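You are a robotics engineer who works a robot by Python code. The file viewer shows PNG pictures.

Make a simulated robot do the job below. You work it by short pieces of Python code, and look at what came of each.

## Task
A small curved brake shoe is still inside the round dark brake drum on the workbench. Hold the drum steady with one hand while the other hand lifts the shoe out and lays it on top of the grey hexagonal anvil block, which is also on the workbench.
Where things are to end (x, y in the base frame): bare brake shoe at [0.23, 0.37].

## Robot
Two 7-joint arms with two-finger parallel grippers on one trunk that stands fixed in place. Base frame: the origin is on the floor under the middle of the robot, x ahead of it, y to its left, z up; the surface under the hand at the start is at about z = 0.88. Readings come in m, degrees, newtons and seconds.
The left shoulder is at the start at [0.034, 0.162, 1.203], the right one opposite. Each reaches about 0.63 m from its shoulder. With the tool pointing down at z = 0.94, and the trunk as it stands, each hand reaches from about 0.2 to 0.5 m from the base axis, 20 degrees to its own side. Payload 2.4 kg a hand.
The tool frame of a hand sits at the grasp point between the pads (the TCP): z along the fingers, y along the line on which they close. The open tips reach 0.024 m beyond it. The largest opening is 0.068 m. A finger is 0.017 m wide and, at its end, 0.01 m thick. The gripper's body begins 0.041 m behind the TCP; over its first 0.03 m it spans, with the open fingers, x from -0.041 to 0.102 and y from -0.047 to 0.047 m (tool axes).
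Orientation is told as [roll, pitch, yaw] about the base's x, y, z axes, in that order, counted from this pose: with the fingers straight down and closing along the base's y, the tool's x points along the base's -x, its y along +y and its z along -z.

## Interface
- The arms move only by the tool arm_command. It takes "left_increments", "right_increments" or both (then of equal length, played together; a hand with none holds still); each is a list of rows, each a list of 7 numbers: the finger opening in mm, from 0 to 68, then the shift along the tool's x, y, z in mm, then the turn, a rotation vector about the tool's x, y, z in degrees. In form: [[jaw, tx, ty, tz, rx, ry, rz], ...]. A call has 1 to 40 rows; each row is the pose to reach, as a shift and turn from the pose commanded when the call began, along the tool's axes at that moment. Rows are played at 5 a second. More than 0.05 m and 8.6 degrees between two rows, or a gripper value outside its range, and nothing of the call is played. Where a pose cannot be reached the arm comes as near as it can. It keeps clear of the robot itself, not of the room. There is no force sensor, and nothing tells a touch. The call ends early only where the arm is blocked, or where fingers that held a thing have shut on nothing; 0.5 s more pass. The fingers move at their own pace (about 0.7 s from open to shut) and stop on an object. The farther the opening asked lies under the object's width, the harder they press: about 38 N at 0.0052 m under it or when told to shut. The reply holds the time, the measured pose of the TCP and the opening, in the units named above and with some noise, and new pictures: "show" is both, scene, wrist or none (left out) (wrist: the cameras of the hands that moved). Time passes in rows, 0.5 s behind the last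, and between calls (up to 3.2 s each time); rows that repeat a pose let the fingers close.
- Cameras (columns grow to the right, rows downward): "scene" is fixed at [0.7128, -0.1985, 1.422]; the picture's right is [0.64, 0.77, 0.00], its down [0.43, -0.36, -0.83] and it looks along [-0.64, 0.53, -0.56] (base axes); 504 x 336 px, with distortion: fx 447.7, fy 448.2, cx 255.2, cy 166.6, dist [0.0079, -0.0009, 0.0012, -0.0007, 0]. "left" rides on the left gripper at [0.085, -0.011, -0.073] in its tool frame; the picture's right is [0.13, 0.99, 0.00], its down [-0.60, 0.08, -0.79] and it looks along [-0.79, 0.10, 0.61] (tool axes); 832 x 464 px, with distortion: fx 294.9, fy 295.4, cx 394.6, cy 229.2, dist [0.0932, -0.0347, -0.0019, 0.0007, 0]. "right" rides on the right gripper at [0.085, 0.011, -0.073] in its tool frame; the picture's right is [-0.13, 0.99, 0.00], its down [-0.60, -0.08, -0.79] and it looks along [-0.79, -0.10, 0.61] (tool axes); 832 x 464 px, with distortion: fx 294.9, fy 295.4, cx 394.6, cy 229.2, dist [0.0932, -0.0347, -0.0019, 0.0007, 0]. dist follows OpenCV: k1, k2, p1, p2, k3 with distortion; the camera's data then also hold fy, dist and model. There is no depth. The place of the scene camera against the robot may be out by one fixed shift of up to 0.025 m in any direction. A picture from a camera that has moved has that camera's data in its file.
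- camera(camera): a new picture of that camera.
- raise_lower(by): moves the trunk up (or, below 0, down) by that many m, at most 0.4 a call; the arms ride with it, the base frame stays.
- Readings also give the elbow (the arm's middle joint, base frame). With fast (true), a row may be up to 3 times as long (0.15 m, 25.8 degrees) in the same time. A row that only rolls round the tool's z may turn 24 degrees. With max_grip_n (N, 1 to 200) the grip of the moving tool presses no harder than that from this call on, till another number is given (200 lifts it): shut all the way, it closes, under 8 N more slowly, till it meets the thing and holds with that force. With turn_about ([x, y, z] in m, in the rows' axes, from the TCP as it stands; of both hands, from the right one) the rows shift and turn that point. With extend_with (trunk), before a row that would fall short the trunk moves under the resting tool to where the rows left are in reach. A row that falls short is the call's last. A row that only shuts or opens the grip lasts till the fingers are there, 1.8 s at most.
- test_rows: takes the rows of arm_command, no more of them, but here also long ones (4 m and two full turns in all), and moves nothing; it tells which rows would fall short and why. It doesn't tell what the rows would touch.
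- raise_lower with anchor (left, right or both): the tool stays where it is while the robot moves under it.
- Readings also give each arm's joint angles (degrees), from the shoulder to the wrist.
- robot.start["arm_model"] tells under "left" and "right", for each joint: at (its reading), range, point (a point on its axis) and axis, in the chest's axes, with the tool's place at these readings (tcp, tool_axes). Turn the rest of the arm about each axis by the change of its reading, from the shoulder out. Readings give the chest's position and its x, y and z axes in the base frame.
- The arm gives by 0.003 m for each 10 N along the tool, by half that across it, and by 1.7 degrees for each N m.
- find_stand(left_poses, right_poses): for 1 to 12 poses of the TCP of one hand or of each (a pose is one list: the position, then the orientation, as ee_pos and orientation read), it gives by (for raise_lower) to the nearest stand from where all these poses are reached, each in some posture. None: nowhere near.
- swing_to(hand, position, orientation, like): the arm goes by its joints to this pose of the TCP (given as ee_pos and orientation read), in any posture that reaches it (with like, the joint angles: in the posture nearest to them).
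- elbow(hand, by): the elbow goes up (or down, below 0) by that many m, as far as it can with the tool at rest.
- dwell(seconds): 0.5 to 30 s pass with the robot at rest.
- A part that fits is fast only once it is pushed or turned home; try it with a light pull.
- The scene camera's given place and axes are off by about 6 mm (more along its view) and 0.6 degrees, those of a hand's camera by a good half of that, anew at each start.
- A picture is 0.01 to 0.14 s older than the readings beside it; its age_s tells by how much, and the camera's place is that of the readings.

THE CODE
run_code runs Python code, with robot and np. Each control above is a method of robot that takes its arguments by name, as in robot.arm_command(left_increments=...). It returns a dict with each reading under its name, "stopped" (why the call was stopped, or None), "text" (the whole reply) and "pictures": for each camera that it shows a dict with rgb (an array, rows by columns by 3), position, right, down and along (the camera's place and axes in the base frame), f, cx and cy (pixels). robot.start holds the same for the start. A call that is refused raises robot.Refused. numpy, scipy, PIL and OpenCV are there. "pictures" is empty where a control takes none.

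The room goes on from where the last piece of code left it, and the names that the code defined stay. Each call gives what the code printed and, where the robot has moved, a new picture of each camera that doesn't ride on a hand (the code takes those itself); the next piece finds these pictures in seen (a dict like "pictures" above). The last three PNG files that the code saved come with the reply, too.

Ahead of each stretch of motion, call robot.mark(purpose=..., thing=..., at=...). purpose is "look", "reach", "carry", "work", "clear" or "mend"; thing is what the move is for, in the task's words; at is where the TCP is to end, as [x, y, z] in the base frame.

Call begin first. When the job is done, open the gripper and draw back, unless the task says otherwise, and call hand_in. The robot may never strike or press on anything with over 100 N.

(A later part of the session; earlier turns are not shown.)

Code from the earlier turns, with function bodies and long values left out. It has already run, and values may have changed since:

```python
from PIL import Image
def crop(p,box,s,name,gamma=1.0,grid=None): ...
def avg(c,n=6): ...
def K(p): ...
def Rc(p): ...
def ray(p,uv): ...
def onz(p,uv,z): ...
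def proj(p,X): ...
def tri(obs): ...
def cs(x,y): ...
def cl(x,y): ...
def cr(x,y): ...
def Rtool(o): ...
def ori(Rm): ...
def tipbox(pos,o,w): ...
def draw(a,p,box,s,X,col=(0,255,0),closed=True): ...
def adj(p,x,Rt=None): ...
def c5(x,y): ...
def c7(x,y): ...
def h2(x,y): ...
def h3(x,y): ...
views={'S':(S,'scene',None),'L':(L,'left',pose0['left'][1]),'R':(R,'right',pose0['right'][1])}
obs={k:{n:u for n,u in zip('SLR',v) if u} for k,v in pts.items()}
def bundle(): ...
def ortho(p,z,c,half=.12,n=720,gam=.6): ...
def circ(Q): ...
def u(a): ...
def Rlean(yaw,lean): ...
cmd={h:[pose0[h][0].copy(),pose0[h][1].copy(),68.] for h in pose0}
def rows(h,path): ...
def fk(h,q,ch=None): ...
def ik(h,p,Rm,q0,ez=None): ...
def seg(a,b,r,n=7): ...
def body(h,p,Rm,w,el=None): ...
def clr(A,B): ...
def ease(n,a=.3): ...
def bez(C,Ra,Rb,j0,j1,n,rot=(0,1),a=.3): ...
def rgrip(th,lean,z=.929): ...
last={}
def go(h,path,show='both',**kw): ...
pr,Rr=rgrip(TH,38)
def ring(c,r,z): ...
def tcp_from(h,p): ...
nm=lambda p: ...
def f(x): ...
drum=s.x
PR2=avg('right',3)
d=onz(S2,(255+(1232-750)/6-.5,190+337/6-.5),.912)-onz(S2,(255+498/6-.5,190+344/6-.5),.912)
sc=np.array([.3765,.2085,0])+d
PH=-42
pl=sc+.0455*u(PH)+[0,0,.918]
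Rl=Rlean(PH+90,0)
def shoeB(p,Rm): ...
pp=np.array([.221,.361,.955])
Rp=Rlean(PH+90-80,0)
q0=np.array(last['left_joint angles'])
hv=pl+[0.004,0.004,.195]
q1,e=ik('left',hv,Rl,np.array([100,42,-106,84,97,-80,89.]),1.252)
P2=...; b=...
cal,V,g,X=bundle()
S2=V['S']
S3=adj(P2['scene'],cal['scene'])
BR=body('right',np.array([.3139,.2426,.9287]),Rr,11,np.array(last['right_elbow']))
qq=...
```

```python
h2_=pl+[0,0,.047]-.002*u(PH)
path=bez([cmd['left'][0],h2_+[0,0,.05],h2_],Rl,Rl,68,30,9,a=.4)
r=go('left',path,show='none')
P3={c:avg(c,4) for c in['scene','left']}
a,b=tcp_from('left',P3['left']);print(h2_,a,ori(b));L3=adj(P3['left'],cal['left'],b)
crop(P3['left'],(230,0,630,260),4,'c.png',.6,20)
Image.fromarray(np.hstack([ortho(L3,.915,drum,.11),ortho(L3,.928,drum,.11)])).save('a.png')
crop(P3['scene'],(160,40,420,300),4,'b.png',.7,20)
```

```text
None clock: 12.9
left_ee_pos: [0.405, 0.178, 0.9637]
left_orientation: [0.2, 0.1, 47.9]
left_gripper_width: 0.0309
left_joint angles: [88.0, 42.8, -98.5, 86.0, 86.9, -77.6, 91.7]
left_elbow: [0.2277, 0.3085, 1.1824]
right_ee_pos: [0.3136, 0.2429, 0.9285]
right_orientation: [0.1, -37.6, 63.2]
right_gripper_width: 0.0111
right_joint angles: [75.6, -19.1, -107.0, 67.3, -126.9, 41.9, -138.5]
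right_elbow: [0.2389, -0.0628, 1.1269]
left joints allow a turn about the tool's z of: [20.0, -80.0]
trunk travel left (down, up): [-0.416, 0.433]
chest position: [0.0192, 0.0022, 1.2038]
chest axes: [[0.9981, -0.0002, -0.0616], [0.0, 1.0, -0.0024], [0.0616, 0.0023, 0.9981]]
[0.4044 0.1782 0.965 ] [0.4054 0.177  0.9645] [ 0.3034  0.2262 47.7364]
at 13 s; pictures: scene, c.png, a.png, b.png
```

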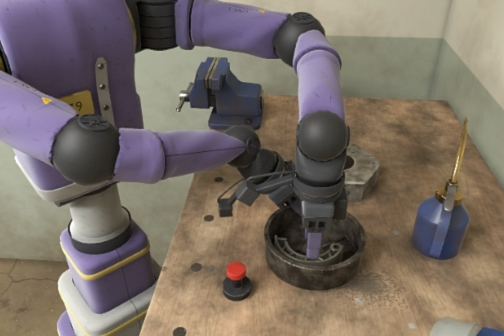

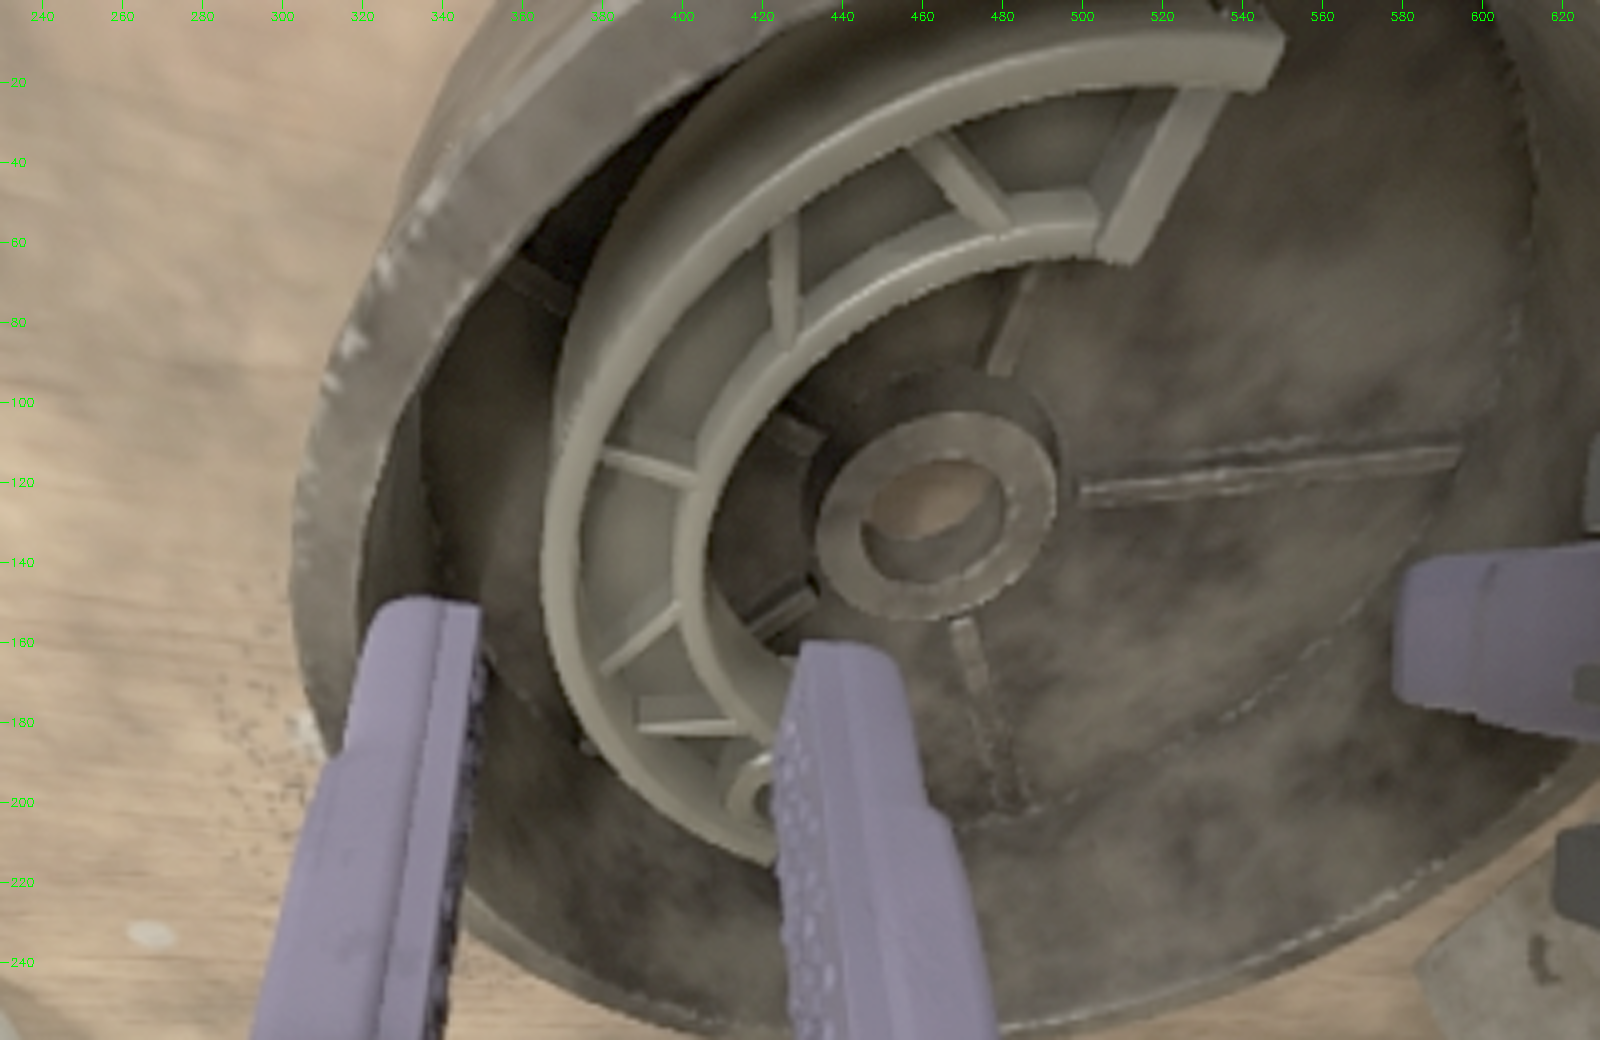

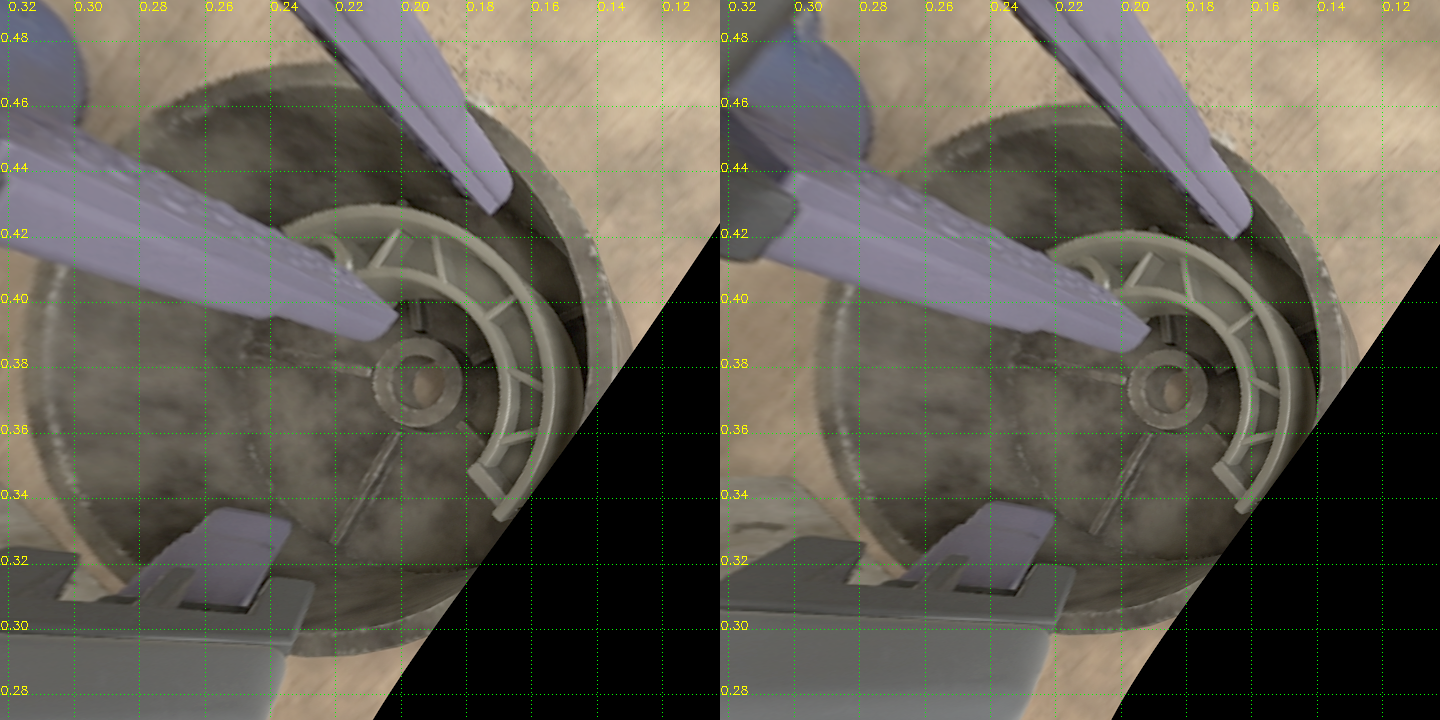

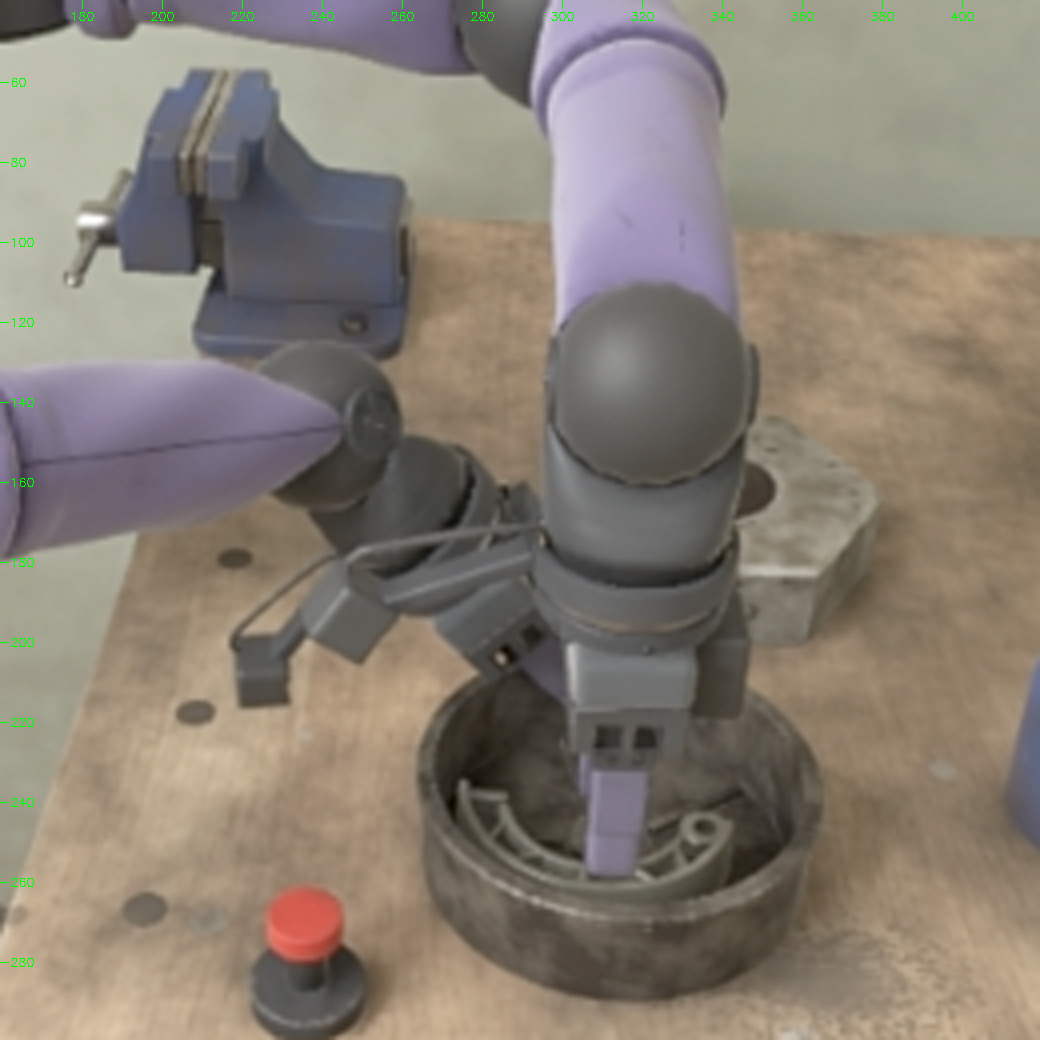

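```python
def c4(x,y): return (230+x/4-.5,y/4-.5)
tl,Rtl=tcp_from('left',P3['left'])
def s6(x,y): return (255+(x-750)/6-.5,190+y/6-.5)
print('hub',tri([(L3,c4(936,515)),(S3,s6(1093,354))]),tri([(L3,c4(936,515)),(V['L2'],h2(890,33))]))
print('rib3',tri([(L3,c4(693,484)),(S3,s6(1055,400))]),'tipA',tri([(L3,c4(1272,66)),(S3,s6(876,270))]))
for z in(.914,.916,.918):
    o_=circ([onz(L3,c4(*w),z) for w in[(1280,38),(1130,33),(1000,58),(870,115),(740,205),(630,330),(560,470),(541,570),(560,690),(620,775),(720,842)]])
    i_=circ([onz(L3,c4(*w),z-.004) for w in[(1080,257),(980,272),(880,315),(790,390),(725,480),(707,570),(725,650),(775,705)]])
    print(z,o_,i_,'outer',(o_[0][:2]-tl[:2])@u(PH)[:2]+o_[0][2],'inner',(i_[0][:2]-tl[:2])@u(PH)[:2]+i_[0][2],'tang',(o_[0][:2]-tl[:2])@u(PH+90)[:2],(i_[0][:2]-tl[:2])@u(PH+90)[:2])
for z in(.927,.929,.931):
    w_=circ([onz(L3,c4(*w),z) for w in[(780,28),(650,115),(530,230),(430,355),(372,490),(358,600),(480,905),(700,1018),(1150,997),(1400,880)]]);print(z,w_,(w_[0][:2]-tl[:2])@u(PH)[:2]+w_[0][2],(w_[0][:2]-tl[:2])@u(PH+90)[:2])
# finger edges in the tool frame
for w,x in[((478,606),.0081),((802,642),.0081),((372,630),.005),((348,750),.005),((325,762),.005),((262,960),.005),((898,675),.005),((948,822),.005),((995,1020),.005)]:
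    o,dd=ray(L3,c4(*w));o=Rtl.T@(o-tl);dd=Rtl.T@dd;print(w,o+dd*(x-o[0])/dd[0])
```

```text
hub (array([0.3786, 0.2097, 0.892 ]), [0.1, 0.1]) (array([0.3796, 0.2132, 0.8872]), [0.2, 0.2])
rib3 (array([0.3967, 0.1754, 0.9113]), [0.6, 0.6]) tipA (array([0.3343, 0.17  , 0.9159]), [0.4, 0.4])
0.914 (array([0.3736, 0.2098, 0.0567]), np.float64(0.0009191954062182234)) (array([0.3734, 0.2062, 0.0342]), np.float64(0.00045119984958100906)) outer 0.011127573148670467 inner -0.009088470344310477 tang 0.003083866941370075 0.0001822353627885141
0.916 (array([0.3733, 0.2082, 0.0558]), np.float64(0.000904274333478193)) (array([0.3731, 0.2046, 0.0337]), np.float64(0.000444105941575991)) outer 0.011086544320715631 inner -0.008810365921915739 tang 0.0016615274060302059 -0.0011497588349656705
0.918 (array([0.373 , 0.2065, 0.0549]), np.float64(0.0008893532606726595)) (array([0.3728, 0.2031, 0.0331]), np.float64(0.00043701203352495416)) outer 0.011045515492427216 inner -0.00853226149964284 tang 0.00023918787150305202 -0.0024817530327647915
0.927 (array([0.3813, 0.214 , 0.0748]), np.float64(0.00041803122233939616)) 0.03212284033759047 0.011324398445243092
0.929 (array([0.3809, 0.2121, 0.0734]), np.float64(0.00041044497794094637)) 0.03169595902702441 0.009584735516776023
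0.931 (array([0.3804, 0.2102, 0.0721]), np.float64(0.00040285873340467626)) 0.031269077716290415 0.007845072588070165
(478, 606) [ 0.0081 -0.017   0.0248]
(802, 642) [0.0081 0.016  0.0246]
(372, 630) [ 0.005  -0.0273  0.0232]
(348, 750) [ 0.005  -0.0271  0.0063]
(325, 762) [ 0.005  -0.0289  0.0046]
(262, 960) [ 0.005  -0.03   -0.0175]
(898, 675) [0.005  0.027  0.0247]
(948, 822) [0.005  0.0294 0.0041]
(995, 1020) [ 0.005   0.03   -0.0182]
at 13 s; pictures: none, as the robot has not moved
```

```python
pg=cmd['left'][0]+[0,0,.9205-tl[2]]
path=bez([cmd['left'][0],pg],Rl,Rl,26,26,6,a=.45)
r=go('left',path,show='wrist');p=r['pictures']['left'];a,b=tcp_from('left',p);print(a,ori(b))
crop(p,(230,60,630,320),4,'c.png',.6,20)
```

```text
None clock: 14.3
left_ee_pos: [0.4044, 0.1783, 0.9204]
left_orientation: [0.1, 0.2, 47.9]
left_gripper_width: 0.0259
left_joint angles: [81.9, 40.6, -99.5, 81.4, 83.7, -72.1, 90.4]
left_elbow: [0.2301, 0.298, 1.1576]
right_ee_pos: [0.3136, 0.2429, 0.9285]
right_orientation: [0.1, -37.6, 63.2]
right_gripper_width: 0.011
right_joint angles: [75.6, -19.1, -107.0, 67.3, -126.9, 41.9, -138.4]
right_elbow: [0.2389, -0.0628, 1.1269]
left joints allow a turn about the tool's z of: [30.0, -80.0]
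trunk travel left (down, up): [-0.416, 0.433]
chest position: [0.0192, 0.0023, 1.2038]
chest axes: [[0.9981, -0.0001, -0.0616], [0.0, 1.0, -0.0024], [0.0616, 0.0024, 0.9981]]
[0.4044 0.1781 0.9213] [ 0.2946  0.3882 47.7952]
at 14 s; pictures: scene, c.png
```

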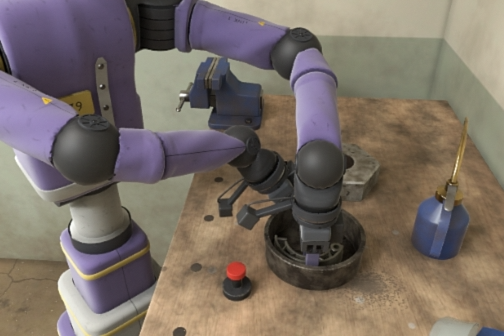

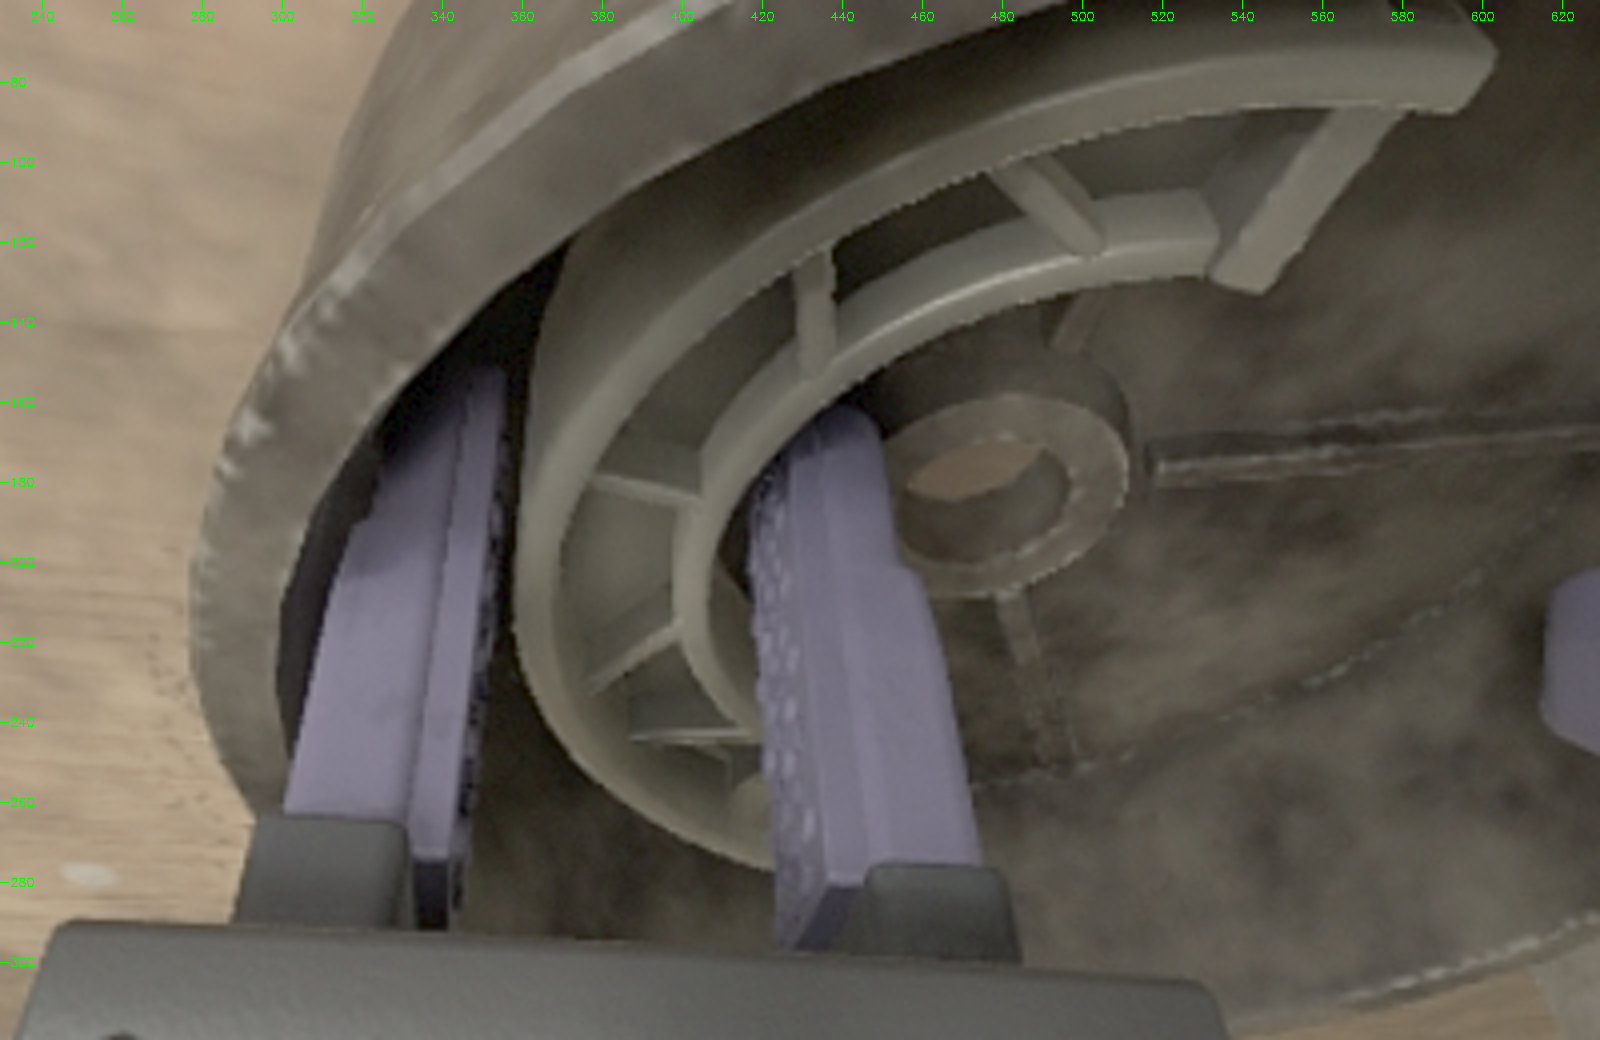

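```python
r=go('left',[(pg,Rl,0)],show='none',max_grip_n=25)
P4=avg('left',3);tg,Rg=tcp_from('left',P4);print(tg,ori(Rg));L4=adj(P4,cal['left'],Rg)
crop(P4,(230,40,650,320),4,'c.png',.6,20)
def zat(p,w,xy):
    o,dd=ray(p,w);t=(np.array(xy)-o[:2])@dd[:2]/(dd[:2]@dd[:2]);return o+t*dd
print('endA bottom',zat(V['L'],cl(360,283),X['tipA'][:2]),'inner',zat(V['L'],cl(460,402),X['endAin'][:2]))
e=X['eye'][:2];dv=e-V['R1']['position'][:2];dv/=np.linalg.norm(dv)
print('eye bottom',zat(V['R1'],h3(668,222),e-.008*dv),'top',zat(V['R1'],h3(665,337),e-.008*dv))
print('hub base',zat(L3,c4(955,368),np.array([.3786,.2105])-.016*u(80)[:2]),zat(L3,c4(955,411),np.array([.3786,.2105])-.016*u(80)[:2]))
print('block top',tri([(V['R1'],h2(1137,271)),(V['L2'],tuple(proj(V['L2'],np.array([.2615,.4005,.924]))[0]))]))
Rr2=adj(PR2,cal['right'],Rr);print(zat(Rr2,h2(1170,391),[.2615,.4005]),zat(Rr2,h2(1027,233),[.2845,.3255]))
```

```text
None clock: 15.2
left_ee_pos: [0.4044, 0.1783, 0.9203]
left_orientation: [0.2, -0.2, 47.8]
left_gripper_width: 0.021
left_joint angles: [82.0, 40.7, -99.6, 81.7, 83.3, -72.1, 90.7]
left_elbow: [0.2286, 0.2962, 1.1603]
right_ee_pos: [0.3136, 0.2429, 0.9285]
right_orientation: [0.1, -37.6, 63.2]
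right_gripper_width: 0.011
right_joint angles: [75.6, -19.1, -107.0, 67.3, -126.9, 41.9, -138.5]
right_elbow: [0.2389, -0.0628, 1.1269]
left joints allow a turn about the tool's z of: [30.0, -80.0]
trunk travel left (down, up): [-0.416, 0.433]
chest position: [0.0192, 0.0022, 1.2038]
chest axes: [[0.9981, -0.0002, -0.0616], [0.0, 1.0, -0.0023], [0.0616, 0.0023, 0.9981]]
[0.4034 0.1768 0.9219] [ 0.3024 -0.029  47.7369]
endA bottom [0.3389 0.1679 0.8875] inner [0.3544 0.1802 0.8864]
eye bottom [0.4072 0.2269 0.8902] top [0.4085 0.2247 0.9109]
hub base [0.3689 0.1958 0.886 ] [0.3702 0.1957 0.895 ]
block top (array([0.2586, 0.4041, 0.9221]), [2.1, 2.1])
[0.2566 0.4006 0.9249] [0.2839 0.3256 0.881 ]
at 15 s; pictures: scene, c.png
```

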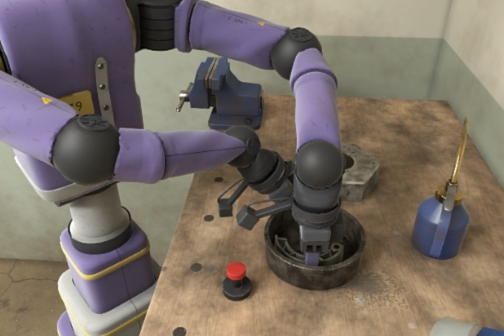

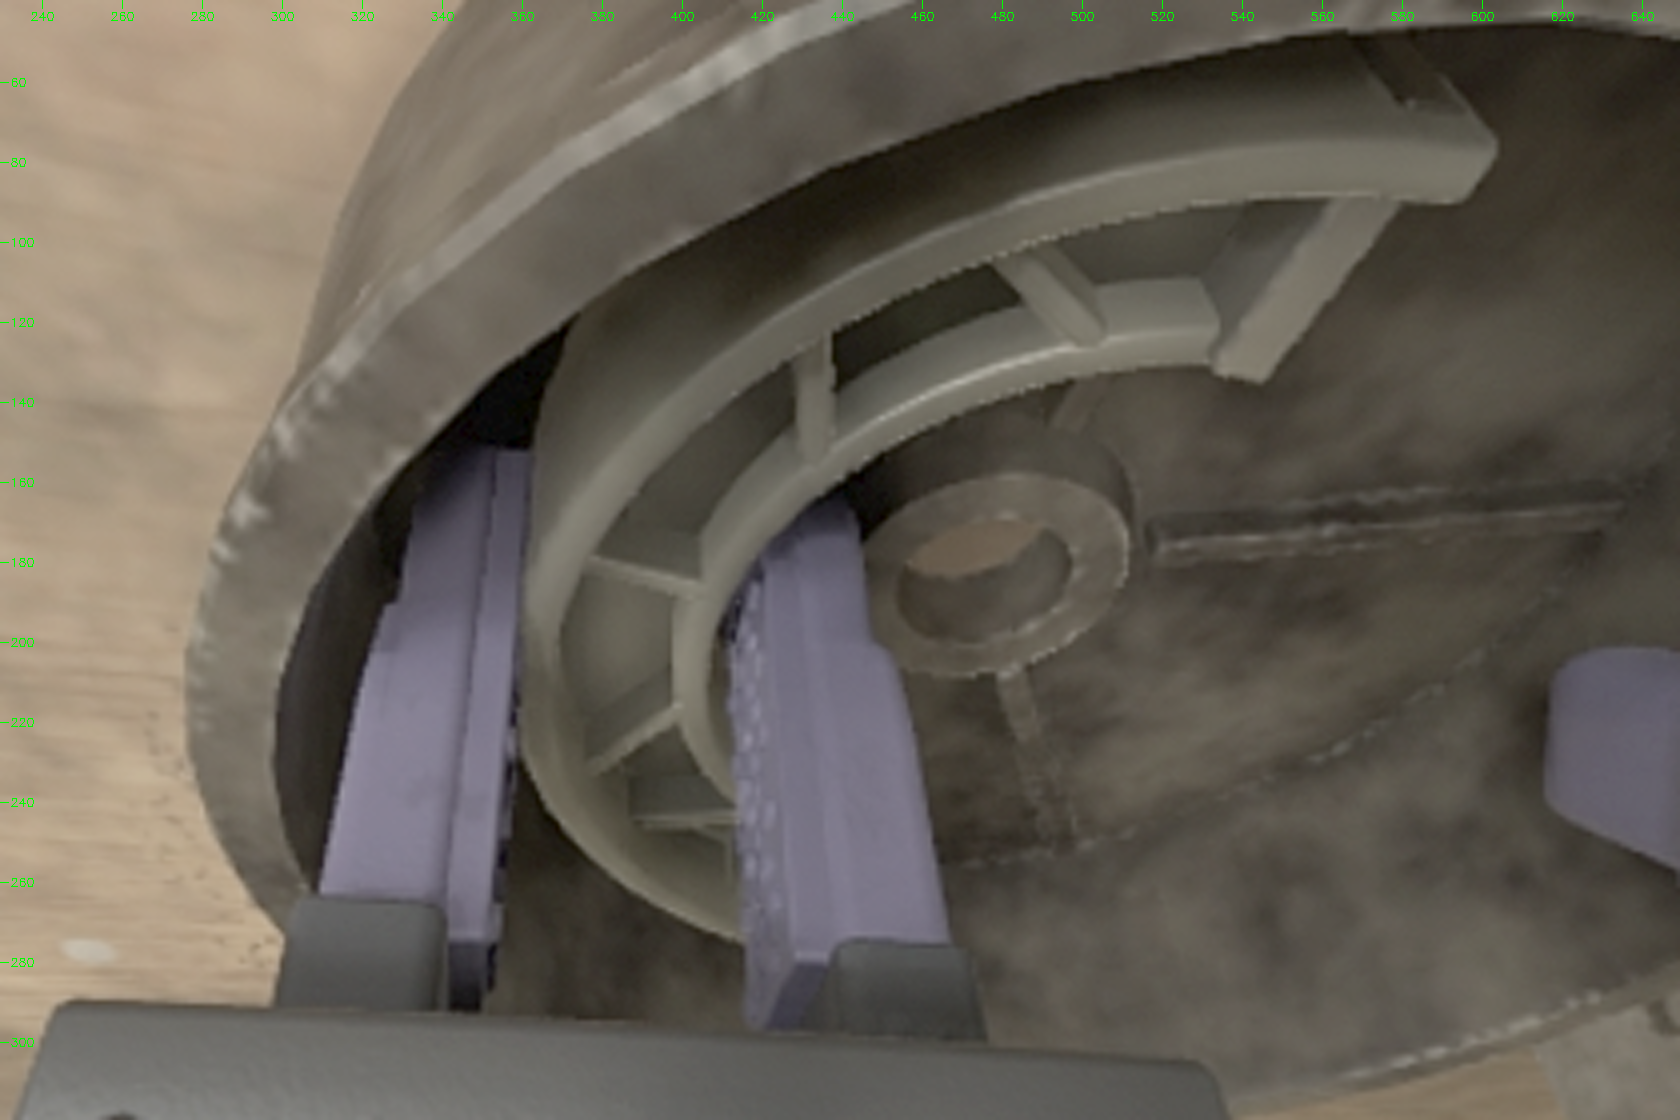

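```python
sc=np.array([.373,.207,0]);pl=pg.copy()
Rp=Rlean(PH+90-82,0);com=sc+.0312*u(-53)
pp=np.array([.233,.373,0])-Rp@Rl.T@(com-[pg[0],pg[1],0]);pp[2]=.959;print(pg,pp)
C=[pg,pg+[0,0,.07],pg+[0,0,.09],[.48,.22,1.04],[.41,.38,1.07],pp+[.03,.01,.10],pp+[0,0,.07],pp+[0,0,.02]]
pa=bez(C,Rl,Rp,0,0,26,rot=(.33,.93),a=.33)
can={'can':np.vstack([seg([.5,.39,.9],[.5,.39,.95],.045),seg([.5,.39,.95],[.5,.41,1.12],.02),seg([.52,.34,.92],[.52,.34,1.01],.02)])}
q=np.array(last['left_joint angles'])
for p,Rm,w in pa:
    q,e=ik('left',p,Rm,q);B=body('left',p,Rm,21,fk('left',q)[2][3]);B['s']=shoeB(p,Rm);print(p,ori(Rm)[2].round(1),clr(B,BR),clr(B,can))
print(robot.test_rows(left_increments=rows('left',pa+[(pp,Rp,0),(pp+[0,0,.12],Rp,40)]))['text'])
```

```text
[0.4044 0.1782 0.921 ] [0.2309 0.36   0.959 ]
[0.4044 0.1782 0.9217] 48.0 (0.018, 'fa', 'fa') (0.118, 's', 'can')
[0.4044 0.1782 0.9249] 48.0 (0.02, 'fa', 'fa') (0.118, 's', 'can')
[0.4044 0.1782 0.9315] 48.0 (0.022, 'b', 'b') (0.117, 's', 'can')
[0.4046 0.1783 0.9418] 48.0 (0.021, 's', 'b') (0.117, 's', 'can')
[0.4055 0.1791 0.9558] 48.0 (0.012, 's', 'b') (0.116, 's', 'can')
[0.408  0.1819 0.9726] 48.0 (0.003, 's', 'b') (0.112, 's', 'can')
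[0.4126 0.1898 0.9902] 48.0 (-0.002, 's', 'b') (0.103, 's', 'can')
[0.4168 0.2041 1.0058] 48.0 (-0.002, 's', 'b') (0.09, 's', 'can')
[0.4178 0.2225 1.0181] 48.0 (0.001, 's', 'b') (0.078, 's', 'can')
[0.4146 0.2424 1.0276] 47.5 (0.008, 's', 'b') (0.07, 's', 'can')
[0.4074 0.2622 1.0348] 42.6 (0.02, 's', 'b') (0.066, 's', 'can')
[0.3968 0.281  1.0403] 36.1 (0.033, 'c', 'fa') (0.063, 's', 'can')
[0.3835 0.2984 1.0441] 28.3 (0.044, 'c', 'fa') (0.064, 's', 'can')
[0.3678 0.314  1.0465] 19.7 (0.06, 's', 'b') (0.069, 's', 'can')
[0.3502 0.3277 1.0473] 10.6 (0.071, 's', 'b') (0.077, 's', 'can')
[0.3311 0.3392 1.0467] 1.3 (0.076, 'f', 'b') (0.087, 's', 'can')
[0.311  0.3486 1.0443] -7.8 (0.08, 'f', 'b') (0.1, 's', 'can')
[0.2904 0.3555 1.0399] -16.2 (0.085, 'f', 'b') (0.114, 's', 'can')
[0.2704 0.3598 1.0329] -23.5 (0.088, 's', 'b') (0.129, 's', 'can')
[0.2531 0.3615 1.0234] -29.1 (0.088, 's', 'b') (0.143, 's', 'can')
[0.2406 0.3614 1.0115] -32.9 (0.086, 's', 'b') (0.152, 's', 'can')
[0.234  0.3607 0.9993] -34.0 (0.086, 's', 'b') (0.157, 's', 'can')
[0.2315 0.3602 0.9894] -34.0 (0.087, 's', 'b') (0.158, 's', 'can')
[0.231  0.36   0.9828] -34.0 (0.085, 's', 'f') (0.159, 's', 'can')
[0.2309 0.36   0.9797] -34.0 (0.084, 's', 'f') (0.158, 's', 'can')
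[0.2309 0.36   0.979 ] -34.0 (0.083, 's', 'f') (0.158, 's', 'can')
every row is in reach
at 15 s; pictures: scene
```

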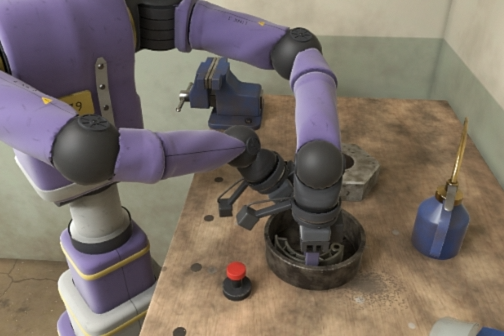

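```python
C=[pg,pg+[0,0,.07],pg+[0.005,0,.09],[.52,.19,1.04],[.41,.38,1.08],pp+[.03,.01,.10],pp+[0,0,.07],pp+[0,0,.018]]
pa=bez(C,Rl,Rp,0,0,28,rot=(.3,.95),a=.33)
q=np.array(last['left_joint angles']);c1=[];c2=[]
for p,Rm,w in pa:
    q,e=ik('left',p,Rm,q);B=body('left',p,Rm,21,fk('left',q)[2][3]);B['s']=shoeB(p,Rm);c1.append(clr(B,BR));c2.append(clr(B,can))
dy=np.abs(np.diff([ori(Rm)[2] for _,Rm,_ in pa])).max()
side=max(np.linalg.norm((p-pg)[:2]) for p,_,_ in pa[:10] if p[2]<.968)
t=robot.test_rows(left_increments=rows('left',pa+[(pp,Rp,0)]))['text'];print(min(c1),min(c2),dy,side,t)
if min(c1)[0]>.002 and min(c2)[0]>.04 and dy<8.5 and side<.008 and t.startswith('every'):
    robot.mark(purpose='carry',thing='brake shoe',at=[float(v) for v in pp])
    r=go('left',pa,show='none')
    P5={c:avg(c,4) for c in['scene','left','right']};t5,R5=tcp_from('left',P5['left']);print(t5,ori(R5))
    crop(P5['left'],(150,0,750,340),3,'c.png',.7,20)
    crop(P5['right'],(430,60,800,330),4,'b.png',.7,20)
    crop(P5['scene'],(220,60,420,300),5,'a.png',.7,20)
```

```text
(0.005, 's', 'b') (0.056, 's', 'can') 7.953482774887791 0.004819791361274692 every row is in reach
stopped in row 13 (left hand): the held thing left the tool; the commanded pose is now the measured one clock: 18.1
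left_ee_pos: [0.4096, 0.2714, 1.0434]
left_orientation: [0.1, 0.1, 36.3]
left_gripper_width: 0.0001
left_joint angles: [97.8, 54.3, -95.4, 80.8, 92.7, -88.7, 62.5]
left_elbow: [0.1965, 0.3424, 1.2138]
right_ee_pos: [0.3136, 0.2429, 0.9285]
right_orientation: [0.2, -37.8, 62.9]
right_gripper_width: 0.011
right_joint angles: [75.1, -19.1, -107.2, 67.0, -127.1, 41.4, -138.5]
right_elbow: [0.2399, -0.0597, 1.1275]
left joints allow a turn about the tool's z of: [230.0, -110.0]
trunk travel left (down, up): [-0.419, 0.431]
chest position: [0.019, 0.0032, 1.205]
chest axes: [[0.9982, -0.0002, -0.0605], [0.0001, 1.0, -0.0029], [0.0606, 0.0029, 0.9982]]
stopped in row 13 (left hand): the held thing left the tool; the commanded pose is now the measured one
[0.4097 0.2693 1.0437] [ 0.1546  0.2786 36.2148]
at 18 s; pictures: scene, c.png, b.png, a.png
```

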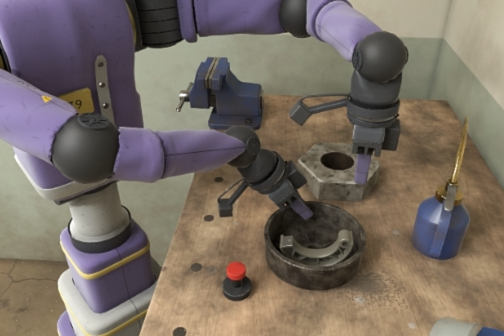

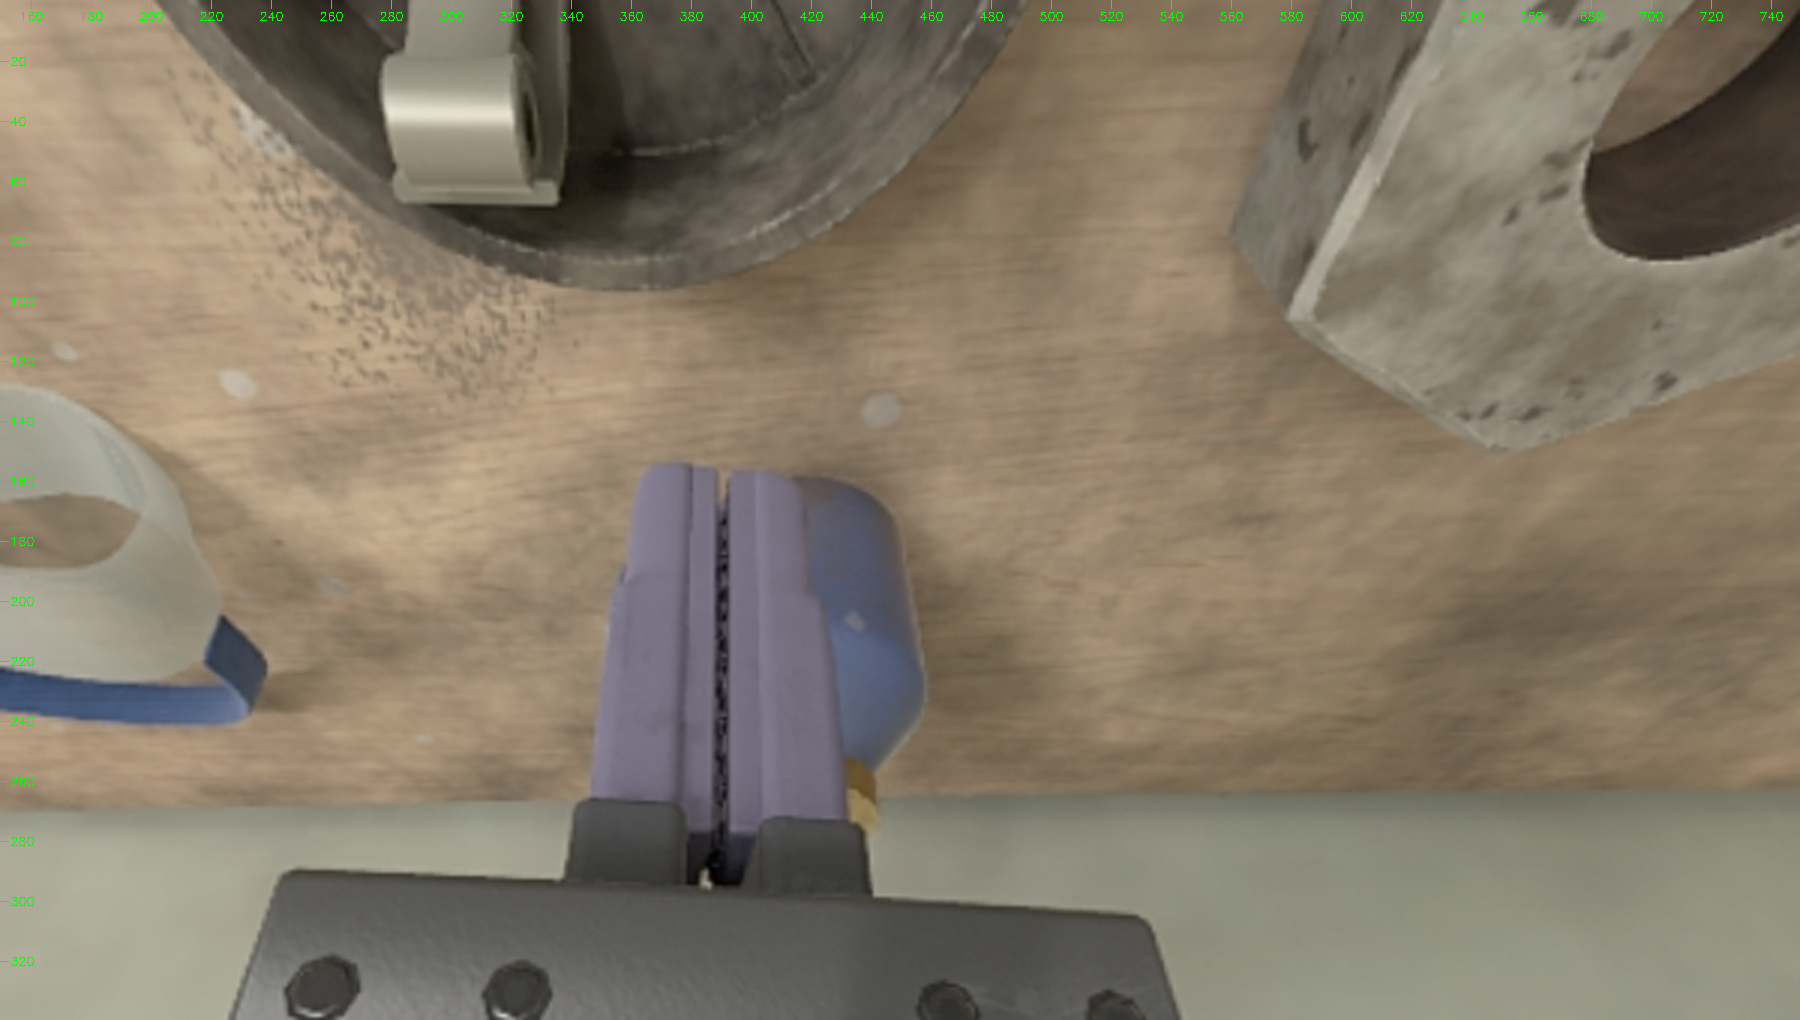

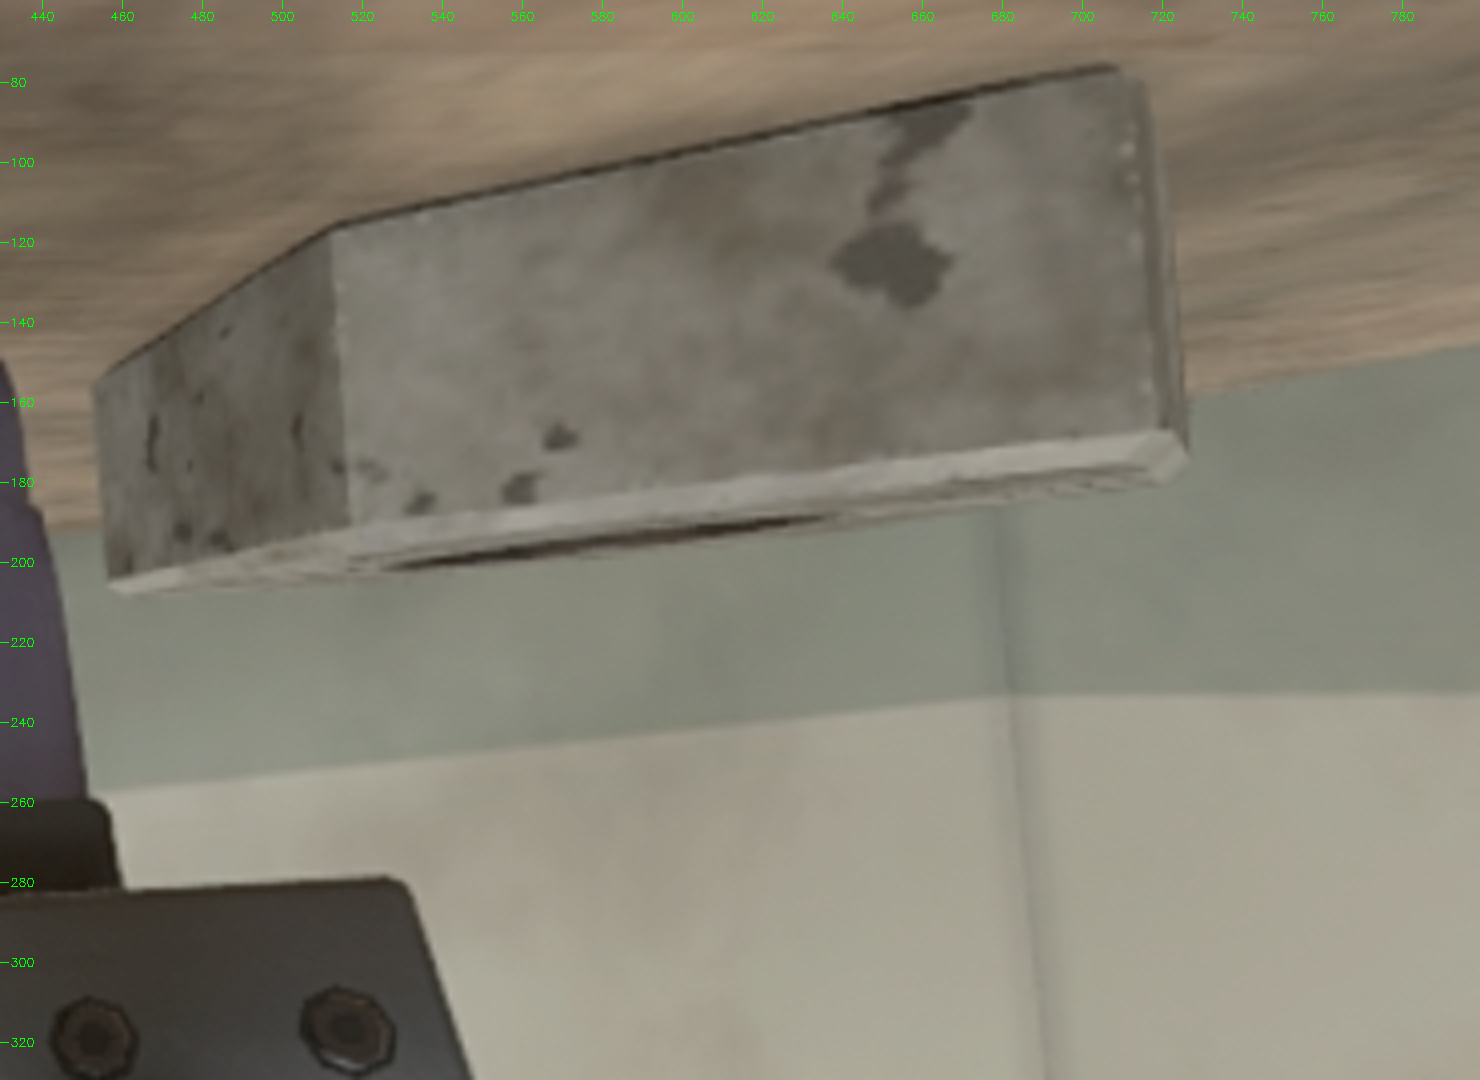

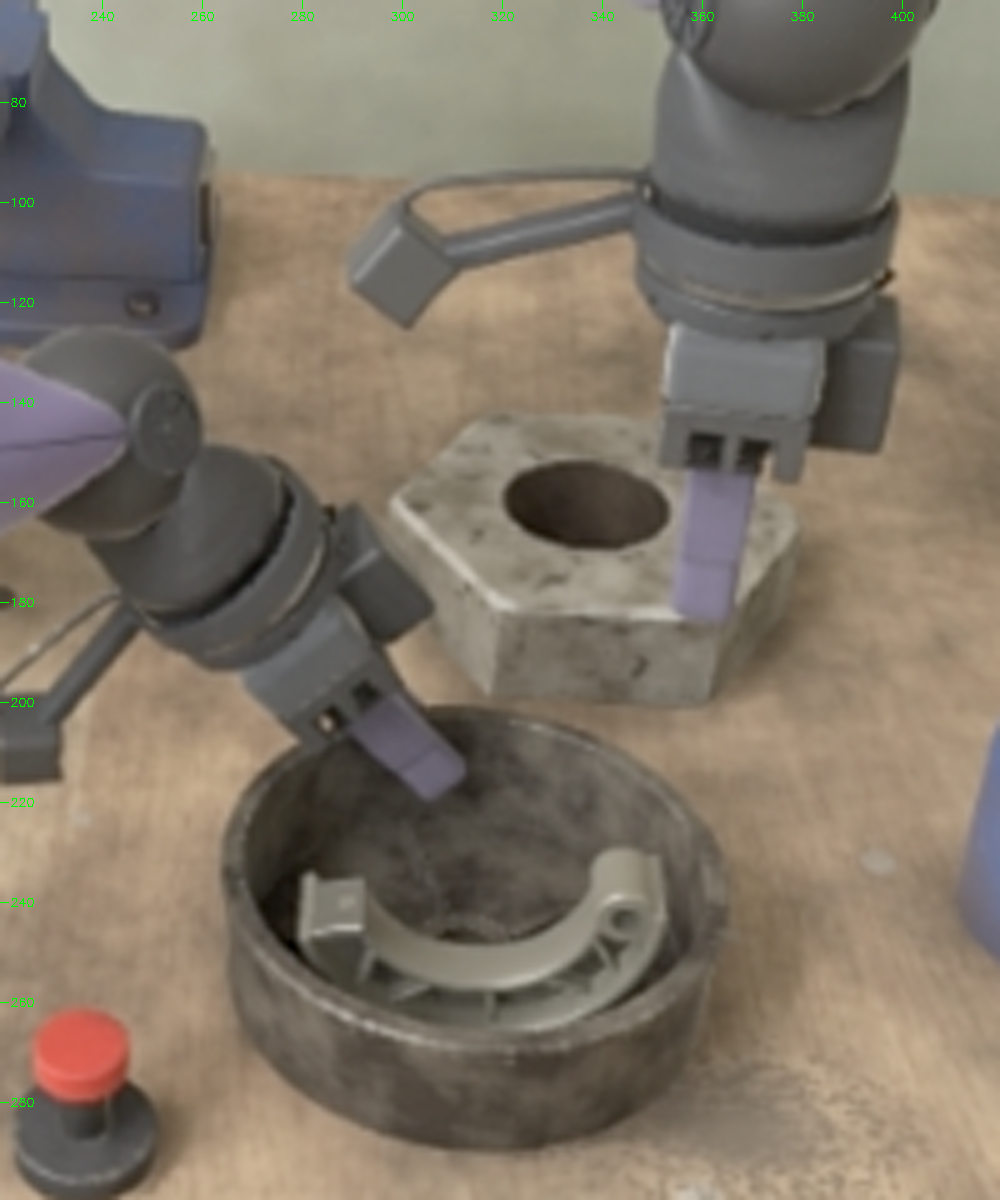

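```python
cmd['left']=[np.array(last['left_ee_pos']),Rtool(last['left_orientation']),0.]
P6={c:avg(c,8) for c in['scene','left','right']}
print([np.abs(P6[c]['rgb'].astype(int)-P5[c]['rgb']).max() for c in P6])
S6=adj(P6['scene'],cal['scene']);L6=adj(P6['left'],cal['left'],tcp_from('left',P6['left'])[1]);R6=adj(P6['right'],cal['right'],Rr)
crop(S6,(260,195,370,290),12,'a.png',.7,10)
crop(L6,(230,0,400,100),8,'b.png',.7,10)
crop(R6,(0,130,440,330),4,'c.png',.7,20)
```

```text
[np.int64(3), np.int64(3), np.int64(4)]
at 18 s; pictures: a.png, b.png, c.png
```

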